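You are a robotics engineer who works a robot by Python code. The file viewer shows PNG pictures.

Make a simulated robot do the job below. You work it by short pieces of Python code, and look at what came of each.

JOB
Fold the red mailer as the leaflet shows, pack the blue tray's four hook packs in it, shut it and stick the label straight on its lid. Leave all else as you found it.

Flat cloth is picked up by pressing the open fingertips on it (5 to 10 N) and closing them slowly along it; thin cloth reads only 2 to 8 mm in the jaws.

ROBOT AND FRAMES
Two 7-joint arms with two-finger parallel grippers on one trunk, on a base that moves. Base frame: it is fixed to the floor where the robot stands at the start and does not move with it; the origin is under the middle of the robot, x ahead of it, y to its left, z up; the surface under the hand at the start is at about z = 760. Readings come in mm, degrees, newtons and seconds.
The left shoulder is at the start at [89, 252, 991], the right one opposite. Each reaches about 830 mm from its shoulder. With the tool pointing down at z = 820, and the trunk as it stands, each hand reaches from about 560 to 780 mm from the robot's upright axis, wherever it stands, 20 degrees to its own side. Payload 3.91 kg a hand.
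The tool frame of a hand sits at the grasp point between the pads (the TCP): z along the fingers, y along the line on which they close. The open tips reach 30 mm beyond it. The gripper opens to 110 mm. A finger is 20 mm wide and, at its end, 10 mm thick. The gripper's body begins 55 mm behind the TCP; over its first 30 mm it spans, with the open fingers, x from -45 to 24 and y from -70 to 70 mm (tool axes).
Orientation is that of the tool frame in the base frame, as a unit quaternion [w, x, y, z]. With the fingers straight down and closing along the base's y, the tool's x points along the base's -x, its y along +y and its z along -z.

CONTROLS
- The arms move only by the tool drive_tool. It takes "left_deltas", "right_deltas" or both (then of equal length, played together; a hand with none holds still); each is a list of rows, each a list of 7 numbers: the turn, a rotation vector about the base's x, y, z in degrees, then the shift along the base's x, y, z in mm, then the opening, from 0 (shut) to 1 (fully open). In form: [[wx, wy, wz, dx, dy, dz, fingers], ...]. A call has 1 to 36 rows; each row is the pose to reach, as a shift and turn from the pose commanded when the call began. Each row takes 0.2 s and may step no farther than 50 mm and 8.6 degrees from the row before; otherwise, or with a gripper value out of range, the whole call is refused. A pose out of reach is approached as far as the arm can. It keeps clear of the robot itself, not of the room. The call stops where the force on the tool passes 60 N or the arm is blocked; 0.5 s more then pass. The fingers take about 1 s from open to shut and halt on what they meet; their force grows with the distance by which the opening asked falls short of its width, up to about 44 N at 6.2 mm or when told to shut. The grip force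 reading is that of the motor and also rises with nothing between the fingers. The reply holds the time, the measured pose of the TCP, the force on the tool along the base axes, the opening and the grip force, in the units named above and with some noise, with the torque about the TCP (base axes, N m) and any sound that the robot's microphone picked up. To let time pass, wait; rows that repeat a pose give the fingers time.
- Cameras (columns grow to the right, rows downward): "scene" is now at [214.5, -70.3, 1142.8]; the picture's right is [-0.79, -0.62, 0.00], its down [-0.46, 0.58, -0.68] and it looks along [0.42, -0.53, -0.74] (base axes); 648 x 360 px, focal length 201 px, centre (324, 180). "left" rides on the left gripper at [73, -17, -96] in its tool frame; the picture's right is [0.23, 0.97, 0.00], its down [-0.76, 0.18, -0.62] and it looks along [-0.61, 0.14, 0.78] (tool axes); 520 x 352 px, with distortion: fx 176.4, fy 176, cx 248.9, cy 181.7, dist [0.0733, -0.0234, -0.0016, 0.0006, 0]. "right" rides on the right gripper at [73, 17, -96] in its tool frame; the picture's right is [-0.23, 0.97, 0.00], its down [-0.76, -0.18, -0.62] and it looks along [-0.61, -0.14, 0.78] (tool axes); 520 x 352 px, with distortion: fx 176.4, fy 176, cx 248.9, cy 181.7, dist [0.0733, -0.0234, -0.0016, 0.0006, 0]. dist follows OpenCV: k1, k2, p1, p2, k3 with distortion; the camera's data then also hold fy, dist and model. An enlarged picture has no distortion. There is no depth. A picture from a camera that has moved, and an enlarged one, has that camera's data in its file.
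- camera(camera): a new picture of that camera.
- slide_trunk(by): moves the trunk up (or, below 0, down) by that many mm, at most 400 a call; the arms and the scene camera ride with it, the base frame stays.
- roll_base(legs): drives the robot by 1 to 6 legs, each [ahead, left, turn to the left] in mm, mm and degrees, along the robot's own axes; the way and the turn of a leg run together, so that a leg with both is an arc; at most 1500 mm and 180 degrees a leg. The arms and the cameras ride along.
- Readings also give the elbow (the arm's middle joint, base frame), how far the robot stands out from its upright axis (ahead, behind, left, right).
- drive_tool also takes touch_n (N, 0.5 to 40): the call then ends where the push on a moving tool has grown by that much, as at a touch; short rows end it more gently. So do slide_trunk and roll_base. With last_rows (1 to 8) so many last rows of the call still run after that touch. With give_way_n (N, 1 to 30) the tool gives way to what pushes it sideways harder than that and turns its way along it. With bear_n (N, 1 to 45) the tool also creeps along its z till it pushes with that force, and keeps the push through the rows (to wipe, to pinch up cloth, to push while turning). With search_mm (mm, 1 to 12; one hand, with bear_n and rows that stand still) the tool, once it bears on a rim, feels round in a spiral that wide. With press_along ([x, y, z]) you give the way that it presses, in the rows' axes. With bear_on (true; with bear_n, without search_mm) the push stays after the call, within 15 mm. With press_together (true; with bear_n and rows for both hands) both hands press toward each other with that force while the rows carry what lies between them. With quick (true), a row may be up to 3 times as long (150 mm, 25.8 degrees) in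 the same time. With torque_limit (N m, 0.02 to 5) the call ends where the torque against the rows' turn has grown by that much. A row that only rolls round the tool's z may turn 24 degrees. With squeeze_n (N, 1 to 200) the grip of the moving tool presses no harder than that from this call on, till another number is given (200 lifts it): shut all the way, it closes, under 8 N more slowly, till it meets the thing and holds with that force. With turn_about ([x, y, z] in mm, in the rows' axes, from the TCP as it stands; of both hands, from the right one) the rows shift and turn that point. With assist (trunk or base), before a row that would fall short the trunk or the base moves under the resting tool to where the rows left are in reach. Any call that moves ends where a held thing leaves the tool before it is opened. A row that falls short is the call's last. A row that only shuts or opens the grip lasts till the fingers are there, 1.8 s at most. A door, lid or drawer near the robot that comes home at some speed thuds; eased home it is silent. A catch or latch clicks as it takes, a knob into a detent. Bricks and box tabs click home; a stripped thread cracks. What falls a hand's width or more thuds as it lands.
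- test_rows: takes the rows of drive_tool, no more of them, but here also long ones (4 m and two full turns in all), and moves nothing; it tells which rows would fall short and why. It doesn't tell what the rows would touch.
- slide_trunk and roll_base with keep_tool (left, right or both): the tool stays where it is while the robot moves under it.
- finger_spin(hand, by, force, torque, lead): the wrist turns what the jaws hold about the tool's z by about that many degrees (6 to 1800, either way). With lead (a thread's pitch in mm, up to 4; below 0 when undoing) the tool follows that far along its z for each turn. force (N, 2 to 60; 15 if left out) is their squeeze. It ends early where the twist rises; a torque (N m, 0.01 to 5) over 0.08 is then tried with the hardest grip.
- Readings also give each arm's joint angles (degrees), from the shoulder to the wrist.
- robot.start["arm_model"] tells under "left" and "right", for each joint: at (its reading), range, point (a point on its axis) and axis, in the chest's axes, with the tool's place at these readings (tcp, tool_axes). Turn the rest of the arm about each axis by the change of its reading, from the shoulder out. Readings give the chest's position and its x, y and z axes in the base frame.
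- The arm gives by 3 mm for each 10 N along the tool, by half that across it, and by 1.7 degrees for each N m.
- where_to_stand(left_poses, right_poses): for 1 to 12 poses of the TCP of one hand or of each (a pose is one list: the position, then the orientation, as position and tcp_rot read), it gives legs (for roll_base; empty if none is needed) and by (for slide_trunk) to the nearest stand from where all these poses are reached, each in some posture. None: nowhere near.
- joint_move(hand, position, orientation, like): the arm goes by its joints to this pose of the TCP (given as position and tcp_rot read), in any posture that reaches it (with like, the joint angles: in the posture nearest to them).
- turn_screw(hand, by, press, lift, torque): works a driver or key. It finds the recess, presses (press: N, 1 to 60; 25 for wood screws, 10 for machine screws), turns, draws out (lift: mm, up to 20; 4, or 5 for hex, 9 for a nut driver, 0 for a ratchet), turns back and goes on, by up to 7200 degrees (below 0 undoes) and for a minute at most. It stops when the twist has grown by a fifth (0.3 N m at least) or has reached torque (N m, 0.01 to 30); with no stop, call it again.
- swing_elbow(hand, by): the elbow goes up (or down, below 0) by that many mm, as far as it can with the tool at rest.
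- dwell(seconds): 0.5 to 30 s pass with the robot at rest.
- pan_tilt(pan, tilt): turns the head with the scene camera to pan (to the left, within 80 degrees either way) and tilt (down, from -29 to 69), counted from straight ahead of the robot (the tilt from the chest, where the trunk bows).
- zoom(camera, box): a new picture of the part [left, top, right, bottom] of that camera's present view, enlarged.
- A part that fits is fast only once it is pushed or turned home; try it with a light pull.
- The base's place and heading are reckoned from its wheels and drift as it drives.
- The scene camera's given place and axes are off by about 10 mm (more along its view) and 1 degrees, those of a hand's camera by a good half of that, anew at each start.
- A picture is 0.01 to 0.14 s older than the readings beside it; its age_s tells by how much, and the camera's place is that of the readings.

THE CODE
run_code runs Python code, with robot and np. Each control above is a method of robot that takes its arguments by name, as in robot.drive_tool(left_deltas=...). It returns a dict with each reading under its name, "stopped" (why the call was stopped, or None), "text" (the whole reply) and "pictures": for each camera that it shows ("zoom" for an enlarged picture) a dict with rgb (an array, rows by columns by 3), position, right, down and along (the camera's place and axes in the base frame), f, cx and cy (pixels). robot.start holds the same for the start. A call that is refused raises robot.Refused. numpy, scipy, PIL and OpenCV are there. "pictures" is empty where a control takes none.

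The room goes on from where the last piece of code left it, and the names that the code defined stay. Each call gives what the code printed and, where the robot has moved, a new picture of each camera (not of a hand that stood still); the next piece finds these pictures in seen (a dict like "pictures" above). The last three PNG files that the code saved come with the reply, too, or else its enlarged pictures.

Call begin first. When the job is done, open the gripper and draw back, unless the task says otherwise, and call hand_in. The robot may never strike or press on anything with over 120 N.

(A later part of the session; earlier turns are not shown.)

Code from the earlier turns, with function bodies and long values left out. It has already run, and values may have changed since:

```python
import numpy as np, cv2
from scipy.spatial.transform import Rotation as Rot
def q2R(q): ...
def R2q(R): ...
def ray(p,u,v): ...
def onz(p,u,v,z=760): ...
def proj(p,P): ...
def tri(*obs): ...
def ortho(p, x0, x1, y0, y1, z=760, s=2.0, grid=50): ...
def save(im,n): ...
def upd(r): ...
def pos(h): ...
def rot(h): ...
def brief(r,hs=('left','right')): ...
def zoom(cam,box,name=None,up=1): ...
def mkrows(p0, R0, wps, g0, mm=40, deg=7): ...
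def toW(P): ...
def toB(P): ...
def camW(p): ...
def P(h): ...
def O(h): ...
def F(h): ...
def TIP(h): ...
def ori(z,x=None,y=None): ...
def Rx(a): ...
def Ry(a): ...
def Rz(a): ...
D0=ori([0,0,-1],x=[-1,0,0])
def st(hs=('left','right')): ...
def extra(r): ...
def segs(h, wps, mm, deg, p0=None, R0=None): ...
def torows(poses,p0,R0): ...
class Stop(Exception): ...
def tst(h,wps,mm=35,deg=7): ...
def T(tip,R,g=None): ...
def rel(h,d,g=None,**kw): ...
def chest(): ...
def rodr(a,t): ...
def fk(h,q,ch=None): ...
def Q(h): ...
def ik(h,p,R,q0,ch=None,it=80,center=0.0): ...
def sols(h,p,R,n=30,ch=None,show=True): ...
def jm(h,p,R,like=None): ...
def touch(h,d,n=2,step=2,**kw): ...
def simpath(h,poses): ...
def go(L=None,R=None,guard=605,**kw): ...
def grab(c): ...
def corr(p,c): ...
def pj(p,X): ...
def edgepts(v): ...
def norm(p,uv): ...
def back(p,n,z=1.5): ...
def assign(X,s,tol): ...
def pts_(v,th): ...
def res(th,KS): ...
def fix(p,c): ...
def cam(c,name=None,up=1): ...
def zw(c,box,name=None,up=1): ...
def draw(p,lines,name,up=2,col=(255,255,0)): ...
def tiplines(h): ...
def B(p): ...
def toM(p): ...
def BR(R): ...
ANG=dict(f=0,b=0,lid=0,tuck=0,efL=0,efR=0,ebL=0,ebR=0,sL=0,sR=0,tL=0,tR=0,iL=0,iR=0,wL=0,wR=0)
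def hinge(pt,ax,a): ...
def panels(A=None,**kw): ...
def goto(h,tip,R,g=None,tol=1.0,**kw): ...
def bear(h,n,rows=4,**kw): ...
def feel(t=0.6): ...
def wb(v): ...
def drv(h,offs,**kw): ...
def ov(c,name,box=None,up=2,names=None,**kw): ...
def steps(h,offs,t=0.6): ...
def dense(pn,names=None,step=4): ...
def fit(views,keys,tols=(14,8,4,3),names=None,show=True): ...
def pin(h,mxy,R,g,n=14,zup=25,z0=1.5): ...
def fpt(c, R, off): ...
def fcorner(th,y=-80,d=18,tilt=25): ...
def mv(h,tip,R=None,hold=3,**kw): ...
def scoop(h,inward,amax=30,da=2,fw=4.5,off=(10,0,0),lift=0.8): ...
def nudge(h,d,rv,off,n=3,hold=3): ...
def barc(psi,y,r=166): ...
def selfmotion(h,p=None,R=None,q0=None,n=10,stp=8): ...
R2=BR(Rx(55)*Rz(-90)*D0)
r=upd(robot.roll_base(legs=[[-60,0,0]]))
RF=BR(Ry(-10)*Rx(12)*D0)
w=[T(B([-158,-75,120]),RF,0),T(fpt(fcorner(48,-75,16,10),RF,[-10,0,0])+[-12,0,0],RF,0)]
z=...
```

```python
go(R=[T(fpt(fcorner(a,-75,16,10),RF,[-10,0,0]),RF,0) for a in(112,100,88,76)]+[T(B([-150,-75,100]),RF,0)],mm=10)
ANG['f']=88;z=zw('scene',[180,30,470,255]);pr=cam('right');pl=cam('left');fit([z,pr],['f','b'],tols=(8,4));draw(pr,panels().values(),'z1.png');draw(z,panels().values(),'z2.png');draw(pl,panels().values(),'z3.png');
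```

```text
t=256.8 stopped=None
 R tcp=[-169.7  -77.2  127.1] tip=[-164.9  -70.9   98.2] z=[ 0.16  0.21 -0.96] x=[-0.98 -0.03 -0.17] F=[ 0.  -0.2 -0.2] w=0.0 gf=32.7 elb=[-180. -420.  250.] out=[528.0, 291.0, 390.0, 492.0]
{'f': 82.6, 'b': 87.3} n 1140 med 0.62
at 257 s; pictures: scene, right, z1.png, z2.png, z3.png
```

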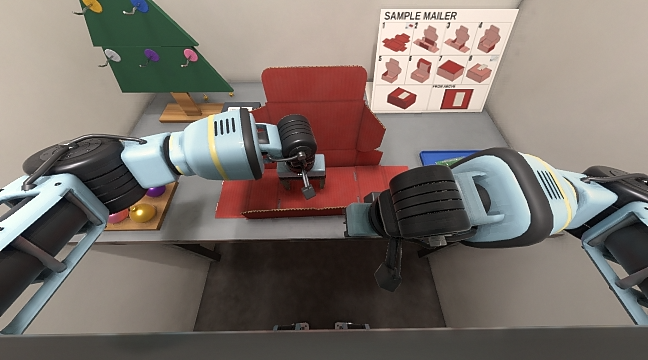

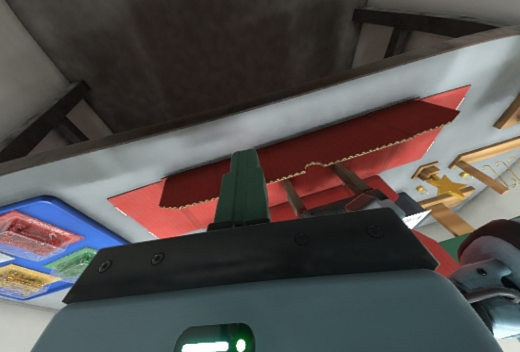

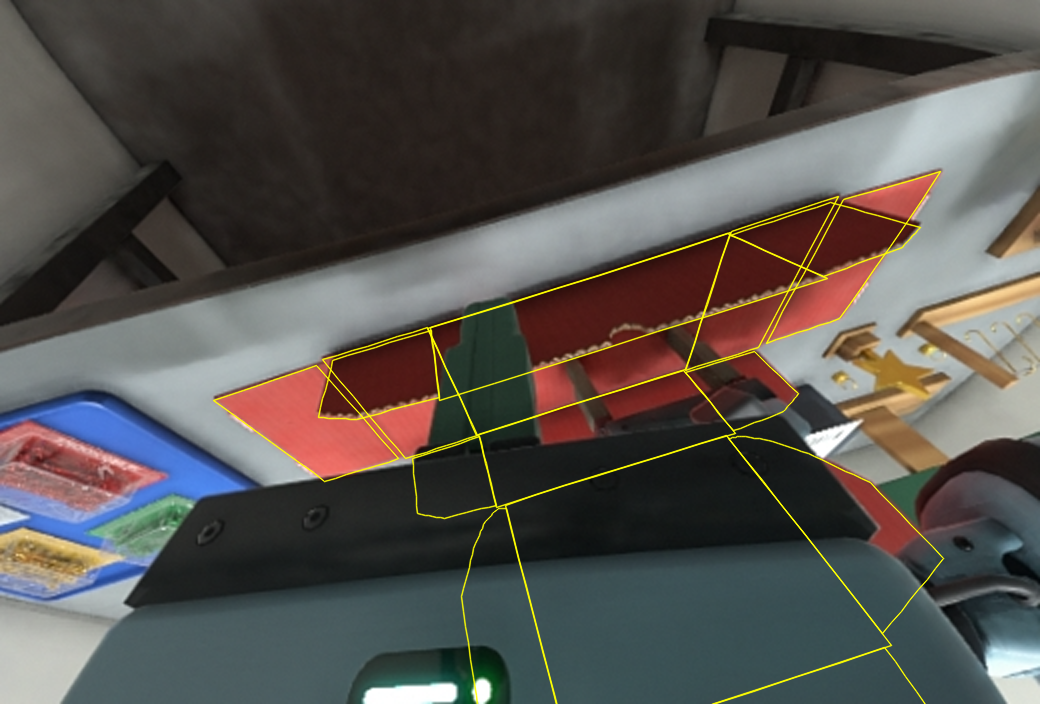

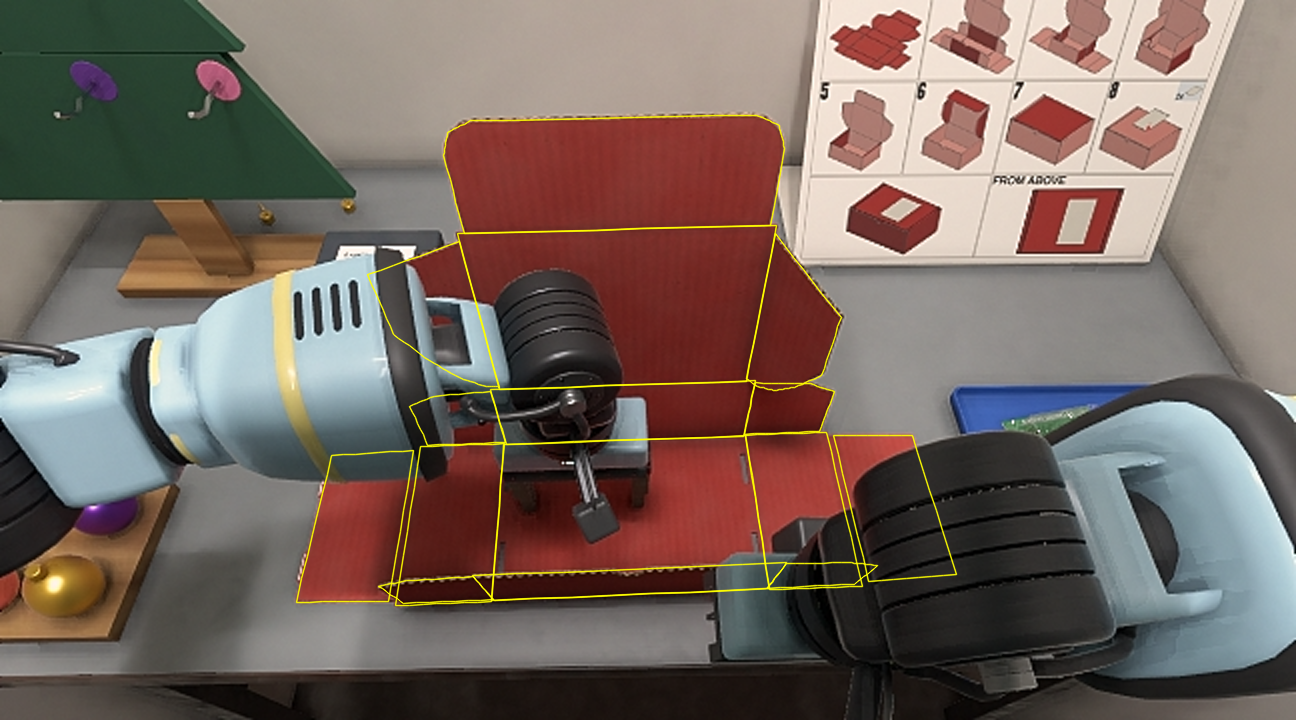

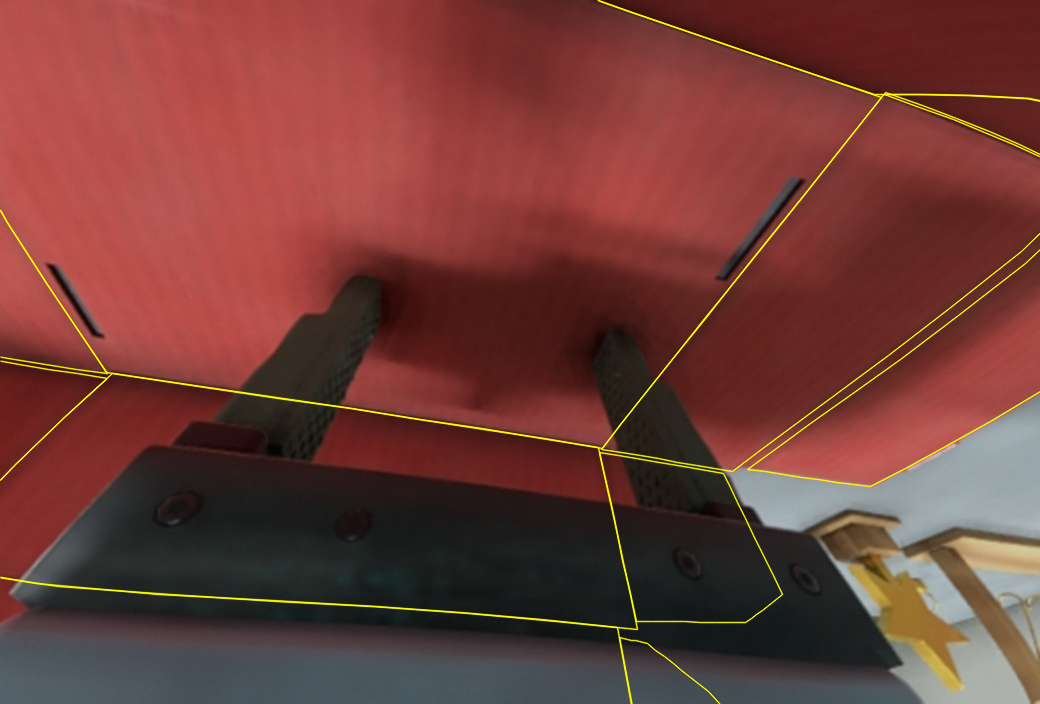

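```python
go(R=[T(fpt(fcorner(a,-75,16,10),RF,[-10,0,0]),RF,0) for a in(72,88,100,112,122)],mm=10,quiet=True)
mv('right',fpt(fcorner(131.5,-75,16,10),RF,[-10,0,0]),RF)
go(R=[T(fpt(fcorner(a,-75,16,10),RF,[-10,0,0]),RF,0) for a in(122,112,100,88,76)]+[T(B([-150,-75,100]),RF,0)],mm=10,quiet=True)
ANG['f']=88;z=zw('scene',[180,30,470,255]);pr=cam('right');fit([z,pr],['f','b','x','y','a'],tols=(8,4));draw(z,panels().values(),'z2.png');
```

```text
tip [-64.7 -69.7  47.2] F [-4.8  3.6  1.6] other [-2.3  3.4 25.7] None
{'f': 91.3, 'b': 87.3, 'x': -19.5, 'y': 8.1, 'a': 2.0} n 1319 med 0.31
at 265 s; pictures: scene, z2.png
```

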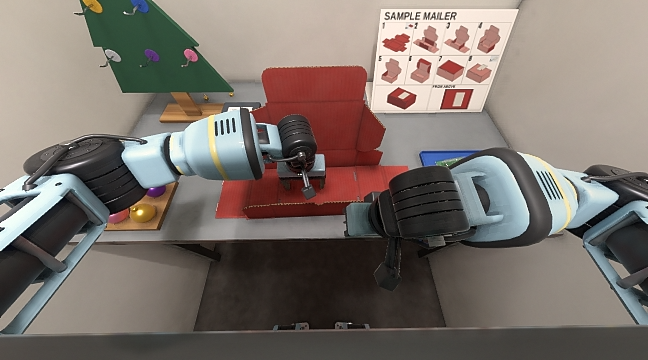

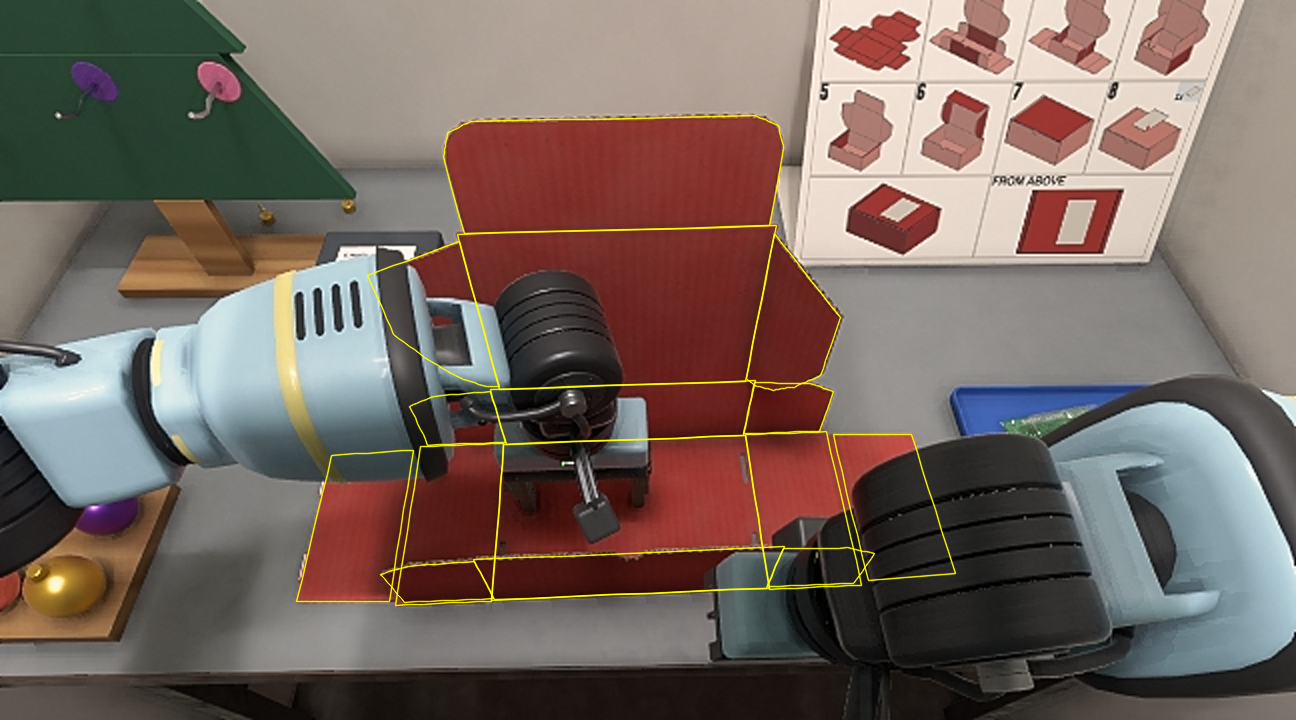

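```python
def pframe(name,**kw):
    panels(**kw);f=panels.fn[name];o=B(f([[0,0,0.8]]))[0]
    Mx=np.stack([B(f([[1,0,.8]]))[0]-o,B(f([[0,1,.8]]))[0]-o,B(f([[0,0,1.8]]))[0]-o],1)
    return o,Rot.from_matrix(Mx)
def onp(name,pt,Rloc,**kw):
    o,Rp=pframe(name,**kw);return o+Rp.apply(np.array(pt,float)),Rp*Rloc
def wingfork(side,phi,depth=35,beta=35,back=0,xs=236,**kw):
    s=1 if side=='L' else -1;b=np.radians(beta)
    Rl=ori([-np.sin(b),-s*np.cos(b),0],x=[1,0,0])
    tip,R=onp('w'+side,[xs,s*(107+depth),0],Rl,**{'w'+side:phi},**kw)
    return tip-back*R.apply([0,0,1]),R
z=zw('scene',[180,30,470,255]);fit([z],['wR','lid'],tols=(8,4))
t,R=wingfork('R',ANG['wR'],back=70)
w=[T([-130,-170,170],Rz(-60)*Ry(-25)*D0,0.3),T(t,R,0.3)]
print(t,R.as_matrix().round(2))
if tst('right',w):
    go(R=w);print(Q('right'))
    pr=cam('right');fit([z,pr],['wR'],tols=(8,4));draw(pr,list(panels().values())+tiplines('right'),'z1.png')
```

```text
{'wR': 55.1, 'lid': -0.2} n 750 med 0.27
[  -1.1 -151.2  201.4] [[ 0.5  0.6  0.6]
 [ 0.3 -0.8  0.5]
 [ 0.8 -0.  -0.6]]
right every row is in reach
t=271.0 stopped=None
 R tcp=[ -19.5 -165.1  221.6] tip=[  -0.7 -150.4  203.4] z=[ 0.63  0.49 -0.61] x=[0.49 0.35 0.8 ] F=[-0.4 -0.3  0.4] w=33.4 gf=0.0 elb=[-273. -535.  327.] out=[529.0, 291.0, 390.0, 605.0]
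[  96.2   64.3  -76.5  135.  -132.5   49.4   44.9]
{'wR': 55.1} n 1053 med 0.43
at 271 s; pictures: scene, right, z1.png
```

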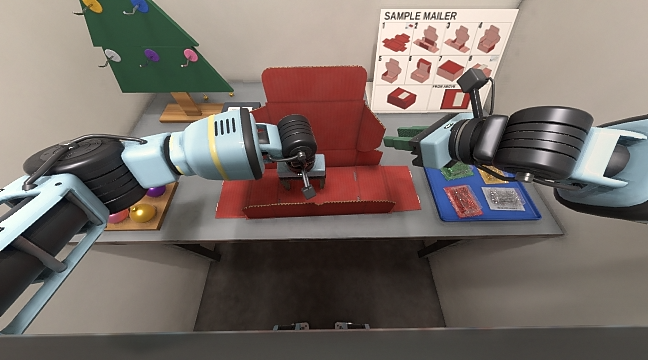

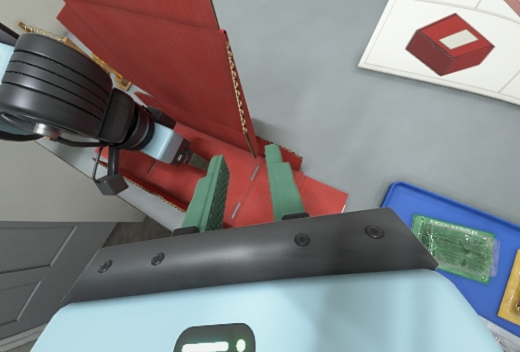

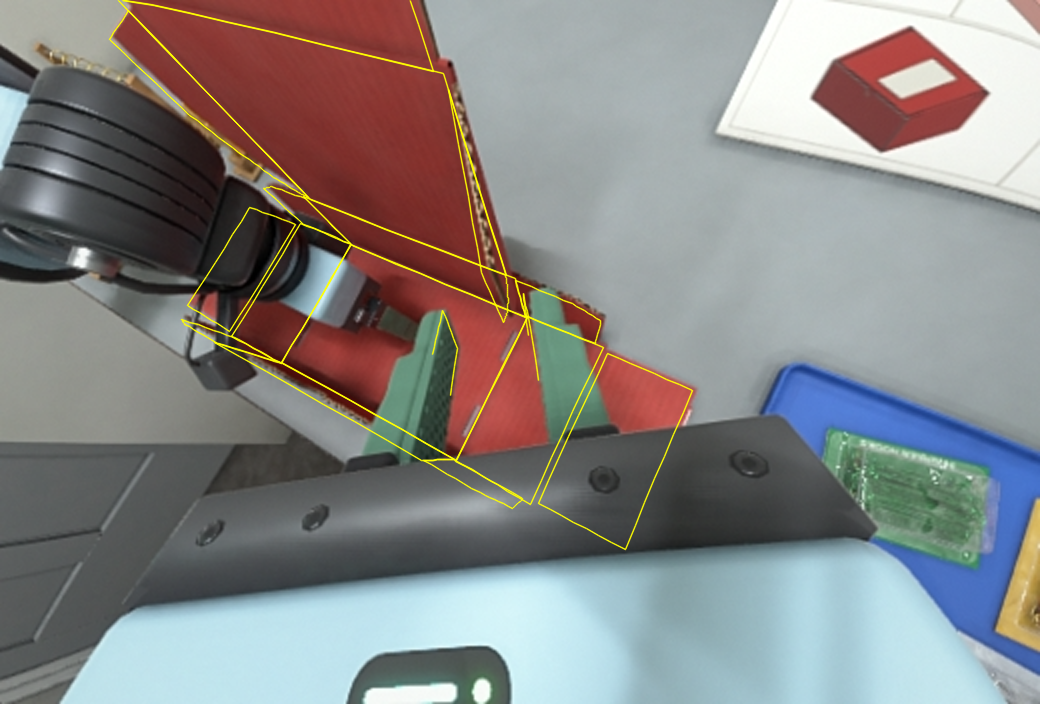

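```python
r=upd(robot.swing_elbow(hand='right',by=-60));extra(r)
t,R=wingfork('R',ANG['wR'])
go(R=[T(t,R,0.3)],mm=12);go(R=[(None,None,0.05)]*4)
for phi in(40,25,10,-5,-20,-32):
    t,R=wingfork('R',phi);print(phi,end=' ');mv('right',t,R)
    if np.linalg.norm(F('right'))>14: break
st()
z=zw('scene',[180,30,470,255]);draw(z,panels(wR=phi).values(),'z2.png');
```

```text
t=273.8 stopped=None
 R tcp=[  25.9 -130.5  176.4] tip=[  44.8 -115.7  158.4] z=[ 0.63  0.49 -0.6 ] x=[0.5  0.34 0.8 ] F=[ 0.6  0.5 -0.2] w=33.4 gf=0.1 elb=[-248. -483.  234.] out=[563.0, 291.0, 390.0, 563.0]
t=274.9 stopped=None
 R tcp=[  25.6 -130.4  176.3] tip=[  44.6 -115.7  158.3] z=[ 0.63  0.49 -0.6 ] x=[0.5  0.34 0.8 ] F=[-0.8 -0.3  0.6] w=6.0 gf=0.2 elb=[-248. -483.  234.] out=[554.0, 291.0, 390.0, 563.0]
40 tip [  47.4 -123.3  159.1] F [ 0.  -0.8 -0.1] other [-2.4  4.2 26.5] None
25 tip [  57.4 -126.5  157.7] F [ 0.2 -2.9  1.3] other [-1.3  3.  25.9] None
10 tip [  66.7 -131.9  158.4] F [ 0.   0.4 -0.2] other [-1.8  2.5 25.8] None
-5 tip [  74.5 -132.4  158.6] F [ 0.7 -1.7  0.1] other [-1.1  2.8 26.4] None
-20 tip [  83.4 -126.9  157.1] F [-0.1 -0.6  1.1] other [-1.2  2.4 26.3] None
-32 tip [  89.5 -123.9  155.2] F [ 0.1 -0.6 -0.1] other [-1.6  2.4 26.1] None
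t=283.9 stopped=None
 L tcp=[-10.   48.5  33.8] tip=[-7.8 48.5  3.9] z=[ 0.07  0.   -1.  ] x=[-1.   -0.03 -0.07] F=[-2.1  2.2 26. ] w=87.3 gf=0.0 elb=[-133.  334.  263.]
 R tcp=[ 104.1 -144.2  171.8] tip=[  89.5 -123.9  155.2] z=[-0.49  0.68 -0.55] x=[-0.28  0.48  0.83] F=[0.1 0.  0.5] w=5.9 gf=1.7 elb=[-108. -274.  325.] out=[746.0, 291.0, 390.0, 364.0]
at 284 s; pictures: scene, right, z2.png
```

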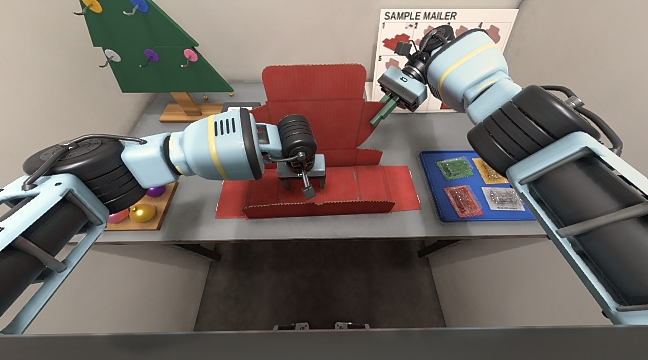

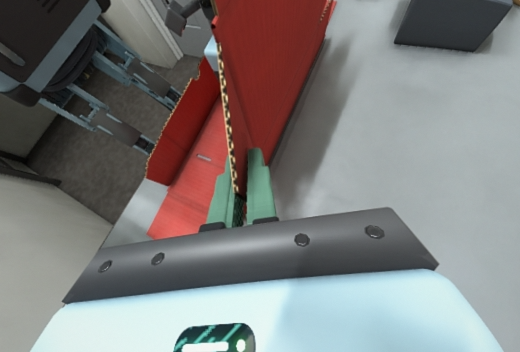

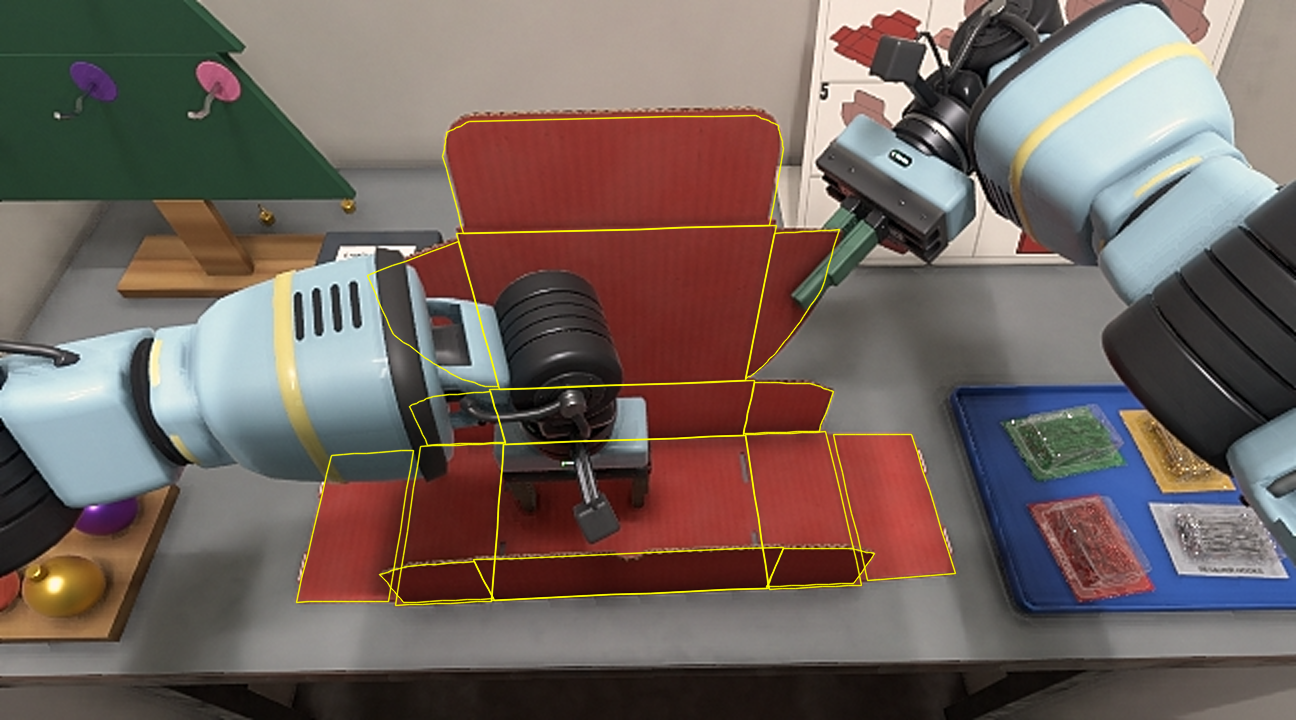

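```python
go(R=[T(*wingfork('R',p),0.05) for p in(-20,-10,0)],mm=10,deg=5,quiet=True)
go(R=[(None,None,0.3)]*4,quiet=True)
go(R=[T(*wingfork('R',0,back=70),0.3)],mm=15)
ANG['wR']=3
z=zw('scene',[180,30,470,255]);pr=cam('right');fit([z,pr],['wR','b','lid','x','y','a'],tols=(12,8,4));draw(pr,list(panels().values()),'z1.png');
```

```text
>> stopped in row 7 (right hand): the held thing left the tool; the commanded pose is now the measured one
t=285.6 stopped=stopped in row 7 (right hand): the held thing left the tool; the commanded pose is now the measured one
 R tcp=[  86.1 -153.1  173.8] tip=[  79.9 -129.1  156.9] z=[-0.21  0.8  -0.56] x=[-0.09  0.56  0.82] F=[-0.2 -0.4  0.1] w=5.5 gf=0.2 elb=[-164. -406.  262.] out=[677.0, 291.0, 390.0, 487.0]
Traceback (most recent call last):
  File "code60", line 2, in <module>
    go(R=[T(*wingfork('R',p),0.05) for p in(-20,-10,0)],mm=10,deg=5,quiet=True)
    ~~^^^^^^^^^^^^^^^^^^^^^^^^^^^^^^^^^^^^^^^^^^^^^^^^^^^^^^^^^^^^^^^^^^^^^^^^^
  File "code19", line 14, in go
    return _go(L,R,**kw)
  File "code11", line 60, in go
    if r['stopped'] and not ok and 'touch_n' not in kw: raise Stop(r['stopped'])
                                                        ^^^^^^^^^^^^^^^^^^^^^^^^
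Stop: stopped in row 7 (right hand): the held thing left the tool; the commanded pose is now the measured one
at 286 s; pictures: scene, right
```

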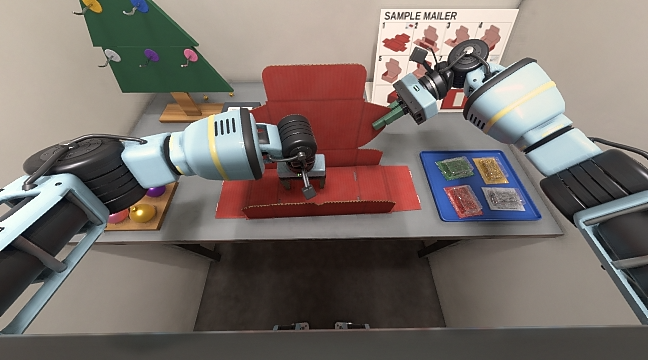

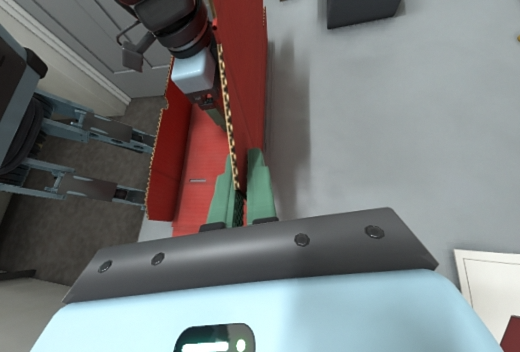

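```python
go(R=[(None,None,0.3)]*4,quiet=True)
go(R=[T(*wingfork('R',-10,back=70),0.3)],mm=15)
ANG['wR']=-8
z=zw('scene',[180,30,470,255]);pr=cam('right');fit([z,pr],['wR','b','lid','x','y','a'],tols=(12,8,4));draw(pr,list(panels().values()),'z1.png');
```

```text
t=288.4 stopped=None
 R tcp=[  96.3 -210.8  215.3] tip=[  90.2 -186.9  198.3] z=[-0.2   0.8  -0.57] x=[-0.08  0.56  0.82] F=[0. 0. 0.] w=32.5 gf=0.0 elb=[-165. -421.  288.] out=[685.0, 291.0, 390.0, 502.0]
{'wR': -4.4, 'b': 86.8, 'lid': -1.0, 'x': -19.0, 'y': 8.0, 'a': 2.0} n 1163 med 0.34
at 288 s; pictures: scene, right, z1.png
```

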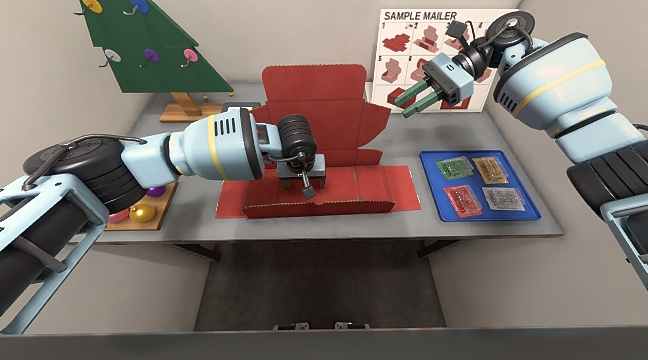

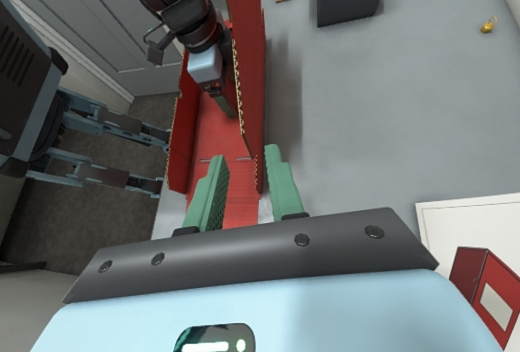

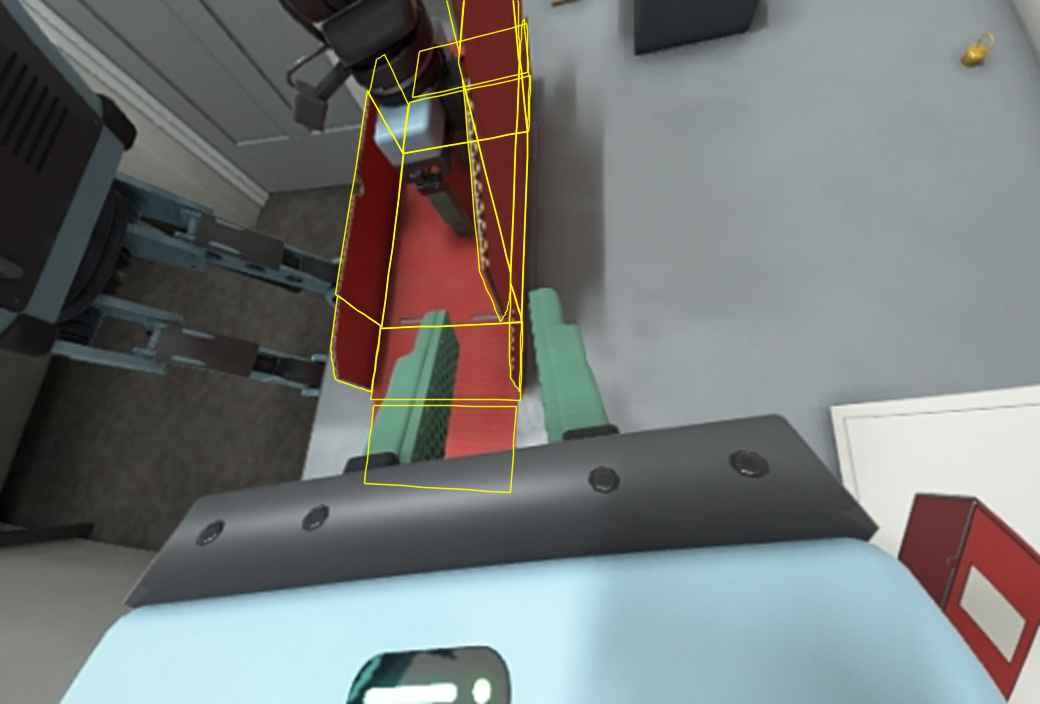

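```python
def pushpose(name,pt,R,gap=0,**kw):
    o,Rp=pframe(name,**kw);n=Rp.apply([0,0,1]);c=o+Rp.apply([pt[0],pt[1],-0.8-gap]);M=R.as_matrix()
    return c-n*10*(abs(n@M[:,0])+abs(n@M[:,1]))*0.95,R
def earback(side,a,gap=0,rad=52,zz=36,tilt=55):
    s=1 if side=='L' else -1;yaw=np.interp(a,[0,90,130],[8,-10,-18])
    R=BR(Rz(-s*yaw)*Rx(-s*tilt)*Rz(s*90)*D0)
    return pushpose('eb'+side,[79+zz,s*(115.3+rad)],R,gap,**{'eb'+side:a})
t,R=earback('R',0,12)
w=[T(t+[0,-60,110],R,0),T(t+[0,-50,0],R,0),T(t,R,0)]
if tst('right',w):
    go(R=w,mm=20)
    for a in(10,30,50,70,90,110,122,130):
        print(a,end=' ');mv('right',*earback('R',a),hold=2)
        if np.linalg.norm(F('right'))>9: break
    ov('right','z1.png',ebR=a);ov('scene','z2.png',[260,120,440,240],ebR=a);st()
```

```text
right every row is in reach
t=291.6 stopped=None
 R tcp=[  96.4 -177.9   50.3] tip=[  92.2 -153.7   33.1] z=[-0.14  0.81 -0.57] x=[-0.1   0.56  0.82] F=[0.3 0.8 0.3] w=0.0 gf=33.7 elb=[-173. -386.  219.] out=[666.0, 291.0, 390.0, 460.0]
10 tip [  69.8 -156.7   37. ] F [ 0.7  0.6 -0.8] other [-1.   2.  26.6] None
30 tip [  53.4 -156.4   36.7] F [ 1.3  0.1 -1.2] other [-1.5  2.1 26.6] None
50 tip [  36.2 -150.6   41.1] F [ 3.7 -1.8  0.1] other [-2.7  2.1 26.6] None
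70 tip [  21.7 -132.5   40.6] F [ 4.2 -2.6  2.7] other [-2.3  2.7 26.3] None
90 tip [  13.6 -112.3   38.6] F [ 1.4 -0.6 -0.2] other [-2.6  2.1 26.3] None
110 tip [ 15.  -97.2  38.3] F [ 0.8 -1.6  0.2] other [-2.3  2.1 25.9] None
122 tip [ 16.3 -85.6  37.7] F [ 0.8 -1.4 -0.3] other [-2.2  2.  26.2] None
130 tip [ 20.1 -78.9  42.8] F [ 0.3 -1.8 -0. ] other [-2.1  1.9 26.1] None
t=300.0 stopped=None
 L tcp=[-11.4  47.7  33.6] tip=[-9.2 47.7  3.7] z=[ 0.07  0.   -1.  ] x=[-1.   -0.02 -0.07] F=[-2.3  2.3 25.5] w=87.4 gf=0.0 elb=[-130.  333.  262.]
 R tcp=[  13.2 -102.5   60. ] tip=[ 20.1 -78.9  42.8] z=[ 0.23  0.79 -0.57] x=[0.16 0.55 0.82] F=[ 0.  -1.6 -1. ] w=0.0 gf=33.5 elb=[-250. -461.  198.] out=[555.0, 291.0, 390.0, 545.0]
at 300 s; pictures: scene, right, z1.png, z2.png
```

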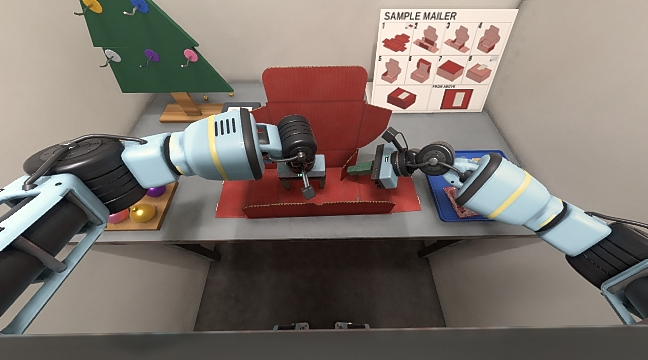

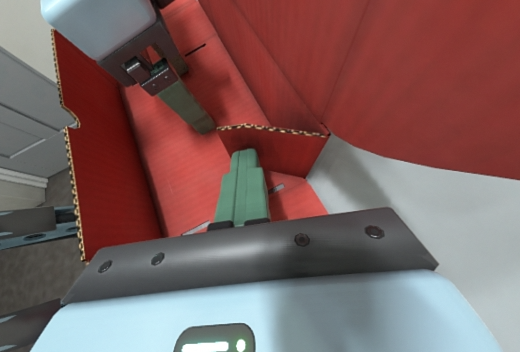

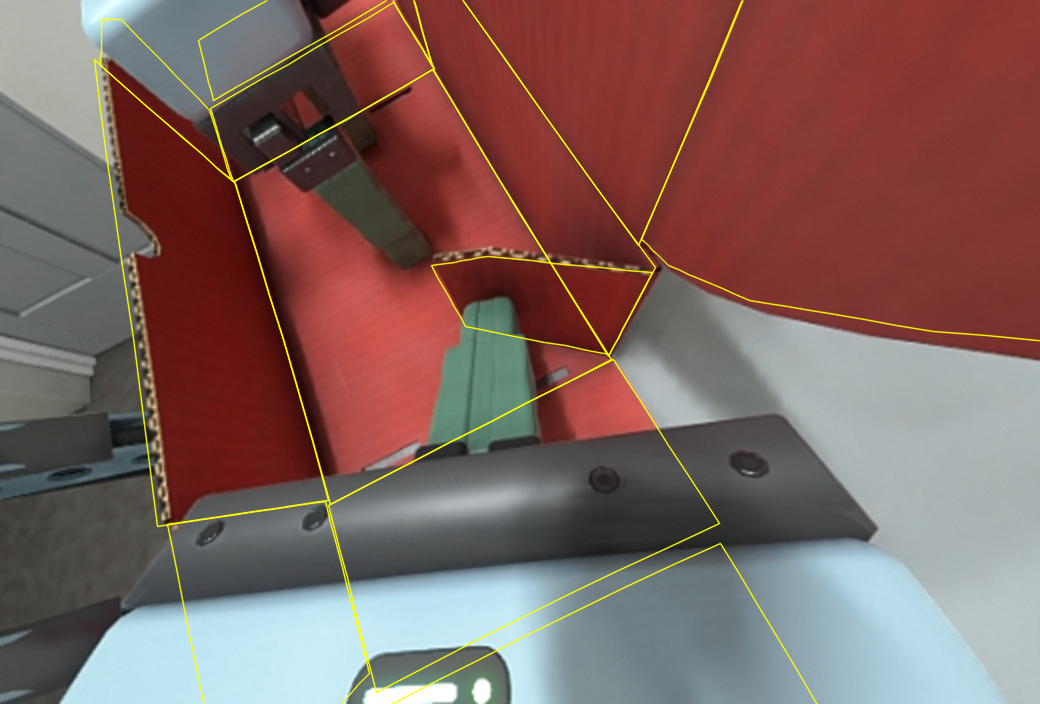

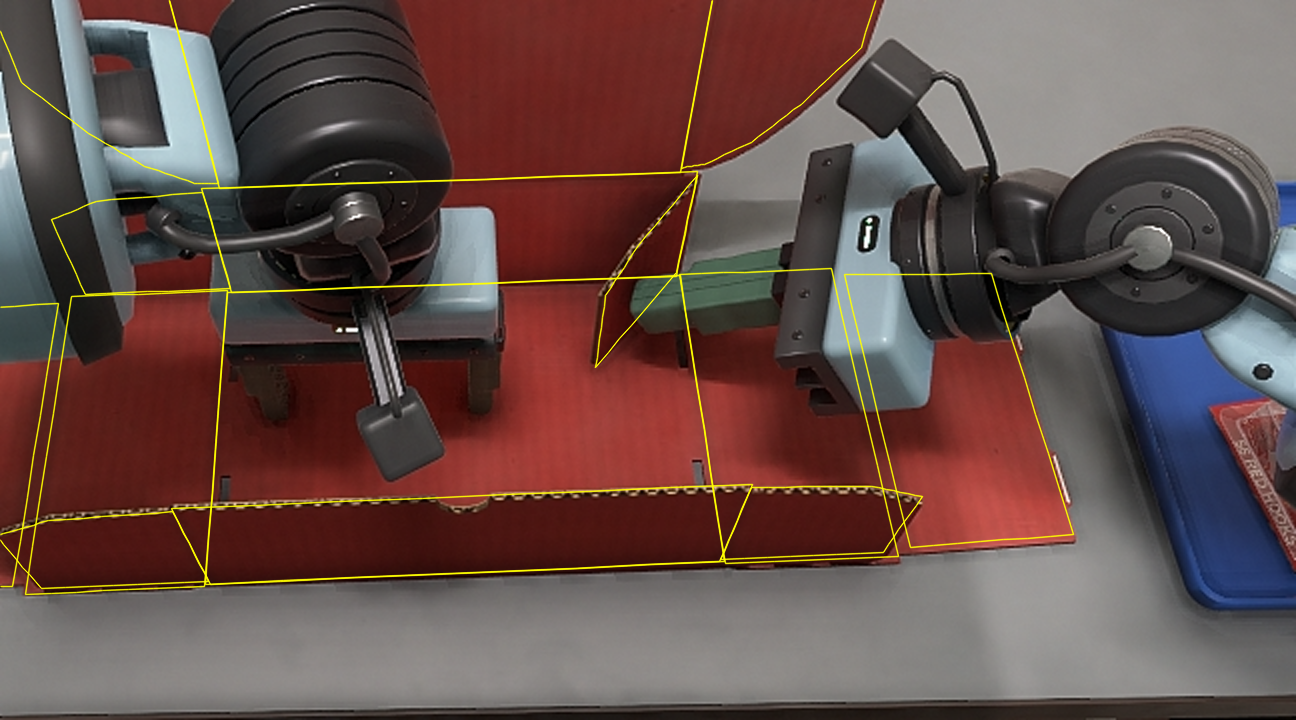

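```python
def earfront(side,a,gap=0,rad=52,zz=40,tilt=32):
    s=1 if side=='L' else -1;yaw=np.interp(a,[0,90,130],[-10,8,18])
    R=BR(Rz(-s*yaw)*Rx(-s*tilt)*Rz(s*90)*D0)
    return pushpose('ef'+side,[-79-zz,s*(115.3+rad)],R,gap,**{'ef'+side:a})
t,R=earback('R',130)
go(R=[T(*earback('R',110),0),T(*earback('R',90),0),T(B([20,-160,50]),R,0)],mm=10,quiet=True)
t,R=earfront('R',0,12)
w=[T(B([-10,-165,110]),R,0),T(t+[0,0,70],R,0),T(t,R,0)]
if tst('right',w):
    go(R=w,mm=20)
    ANG['ebR']=90;pr=cam('right');z=zw('scene',[260,120,440,240]);draw(z,panels().values(),'z2.png')
    for a in(10,30,50,70,90,110,122,130):
        print(a,end=' ');mv('right',*earfront('R',a),hold=2)
        if np.linalg.norm(F('right'))>9: break
    ov('right','z1.png',efR=a);st()
```

```text
right every row is in reach
Traceback (most recent call last):
  File "code63", line 11, in <module>
    go(R=w,mm=20)
    ~~^^^^^^^^^^^
  File "code19", line 12, in go
    if mx>guard: raise Stop('%s elbow would stand out %.0f'%(h,mx))
                 ^^^^^^^^^^^^^^^^^^^^^^^^^^^^^^^^^^^^^^^^^^^^^^^^^^
Stop: right elbow would stand out 610
at 302 s; pictures: scene, right
```

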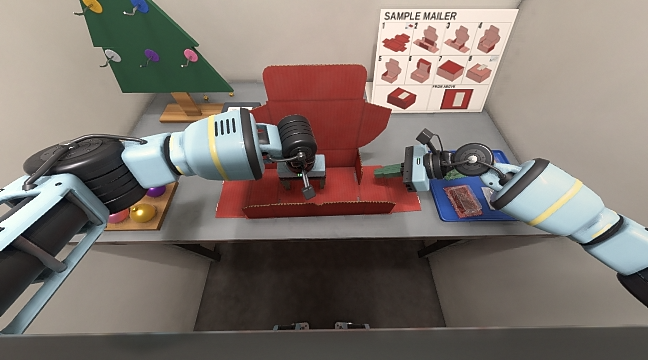

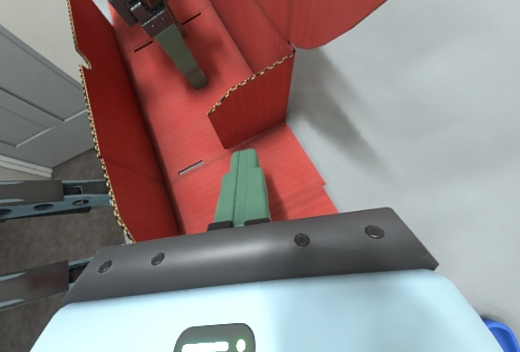

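```python
def earfront(side,a,gap=0,rad=52,zz=40):
    s=1 if side=='L' else -1
    zx=np.interp(a,[0,90,130],[0.12,0.05,-0.05]);zy=np.interp(a,[0,45,130],[0.0,0.1,0.42])
    R=BR(ori([zx,-s*zy,-1],x=[-1,0,0]))
    return pushpose('ef'+side,[-79-zz,s*(115.3+rad)],R,gap,**{'ef'+side:a})
t,R=earfront('R',0,12)
w=[T(B([0,-160,110]),Rx(15)*Rz(-45)*D0,0),T(t+[0,0,70],R,0),T(t,R,0)]
print(simpath('right',segs('right',w,35,7)))
if tst('right',w):
    go(R=w,mm=20)
    ANG['ebR']=90;z=zw('scene',[260,120,440,240]);draw(z,panels().values(),'z2.png')
    for a in(10,30,50,70,90,110,122,130):
        print(a,end=' ');mv('right',*earfront('R',a),hold=2)
        if np.linalg.norm(F('right'))>9: break
    ov('right','z1.png',efR=a);st()
```

```text
(np.float64(572.0437154903121), np.float64(11.512890223376104), np.float64(1.651971828869564e-05), array([  90. ,   45.4,  -85.2,  128.6, -119.9,   89.3,  -99.6]))
right every row is in reach
t=307.7 stopped=None
 R tcp=[-118.9 -163.2   70.1] tip=[-115.2 -163.1   40.3] z=[ 0.12  0.   -0.99] x=[-0.99 -0.04 -0.12] F=[ 0.6 -0.5 -0.7] w=0.0 gf=34.1 elb=[-205. -465.  266.] out=[528.0, 291.0, 390.0, 534.0]
10 tip [ -94.  -164.1   40.5] F [-0.8 -0.6 -0.3] other [-1.6  1.9 26.1] None
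30 tip [ -80.2 -162.1   41.6] F [-7.  -4.9  2.4] other [-0.1  4.4 26.8] None
t=309.9 stopped=None
 L tcp=[-9.9 49.1 33.4] tip=[-7.6 48.9  3.5] z=[ 0.08 -0.01 -1.  ] x=[-1.   -0.03 -0.08] F=[-0.1  4.2 27. ] w=87.4 gf=0.2 elb=[-132.  336.  262.]
 R tcp=[ -82.6 -164.1   71.4] tip=[ -80.2 -162.1   41.6] z=[ 0.08  0.07 -0.99] x=[-1.   -0.03 -0.08] F=[-8.1 -5.3  2.3] w=0.0 gf=33.6 elb=[-205. -469.  277.] out=[529.0, 291.0, 391.0, 536.0]
at 310 s; pictures: scene, right, z2.png, z1.png
```

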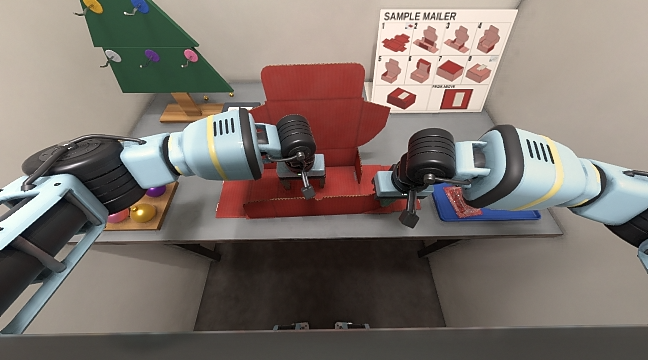

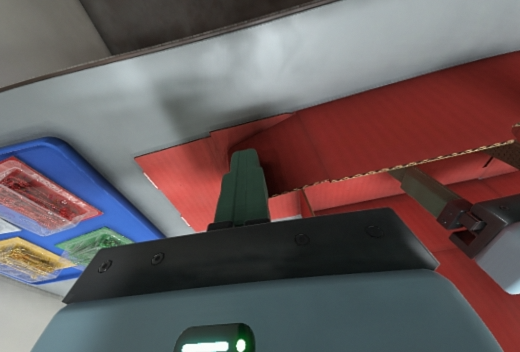

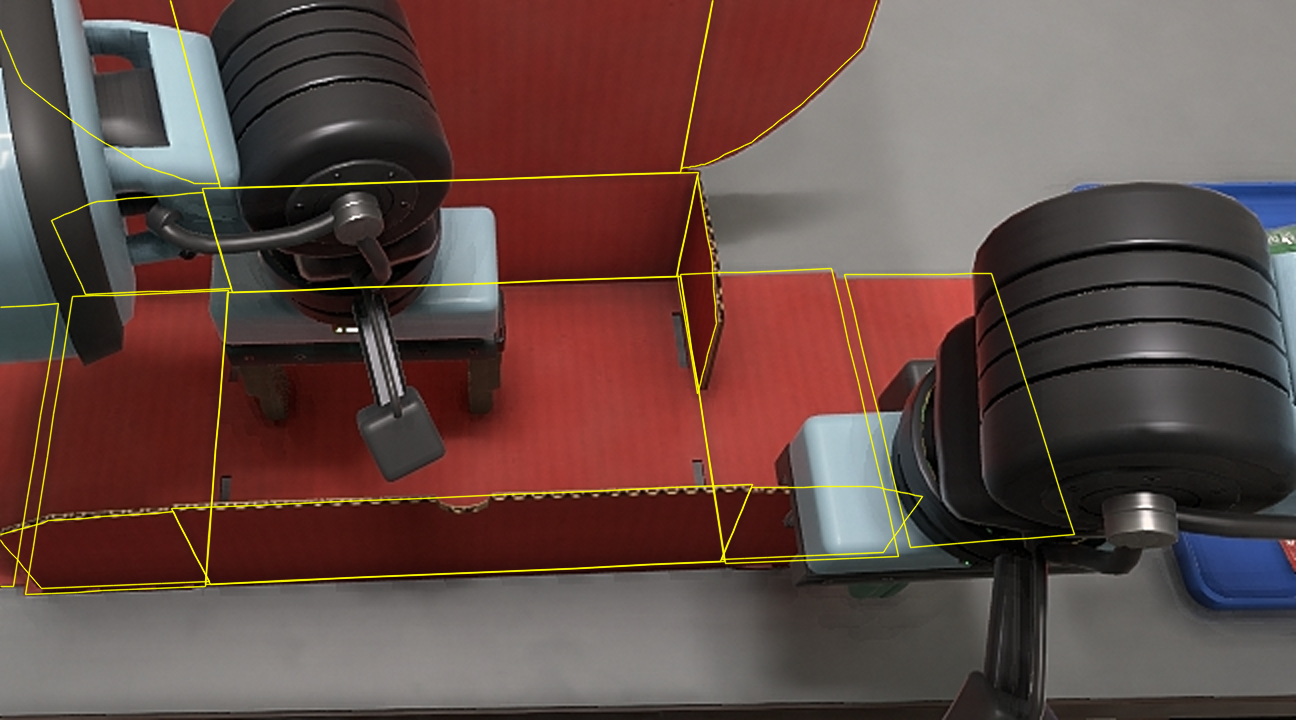

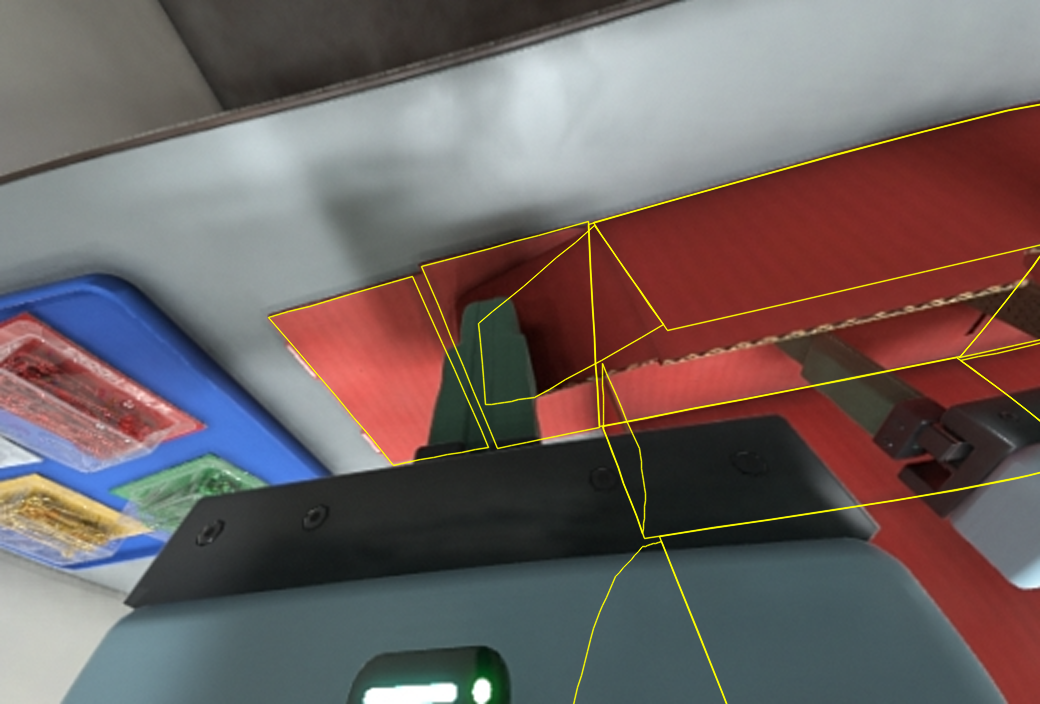

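```python
t,R=earfront('R',0,14)
go(R=[T(*earfront('R',10),0),T(t,R,0),T(t+[0,0,70],R,0)],mm=10)
ANG['ebR']=86;ANG['efR']=0
z=zw('scene',[180,30,470,255]);pr=cam('right');fit([z,pr],['x','y','a','f','efR','b'],tols=(8,4));draw(pr,panels().values(),'z1.png');ov('scene','z2.png',[260,120,440,240]);
```

```text
t=312.7 stopped=None
 R tcp=[-114.7 -164.1  140.7] tip=[-110.8 -163.8  111. ] z=[ 0.13  0.01 -0.99] x=[-0.99 -0.03 -0.13] F=[ 0.6 -0.6 -0.2] w=0.0 gf=34.4 elb=[-198. -467.  299.] out=[529.0, 291.0, 389.0, 539.0]
{'x': -19.0, 'y': 7.7, 'a': 2.1, 'f': 59.2, 'efR': 2.2, 'b': 86.4} n 1313 med 0.28
at 313 s; pictures: scene, right, z1.png, z2.png
```

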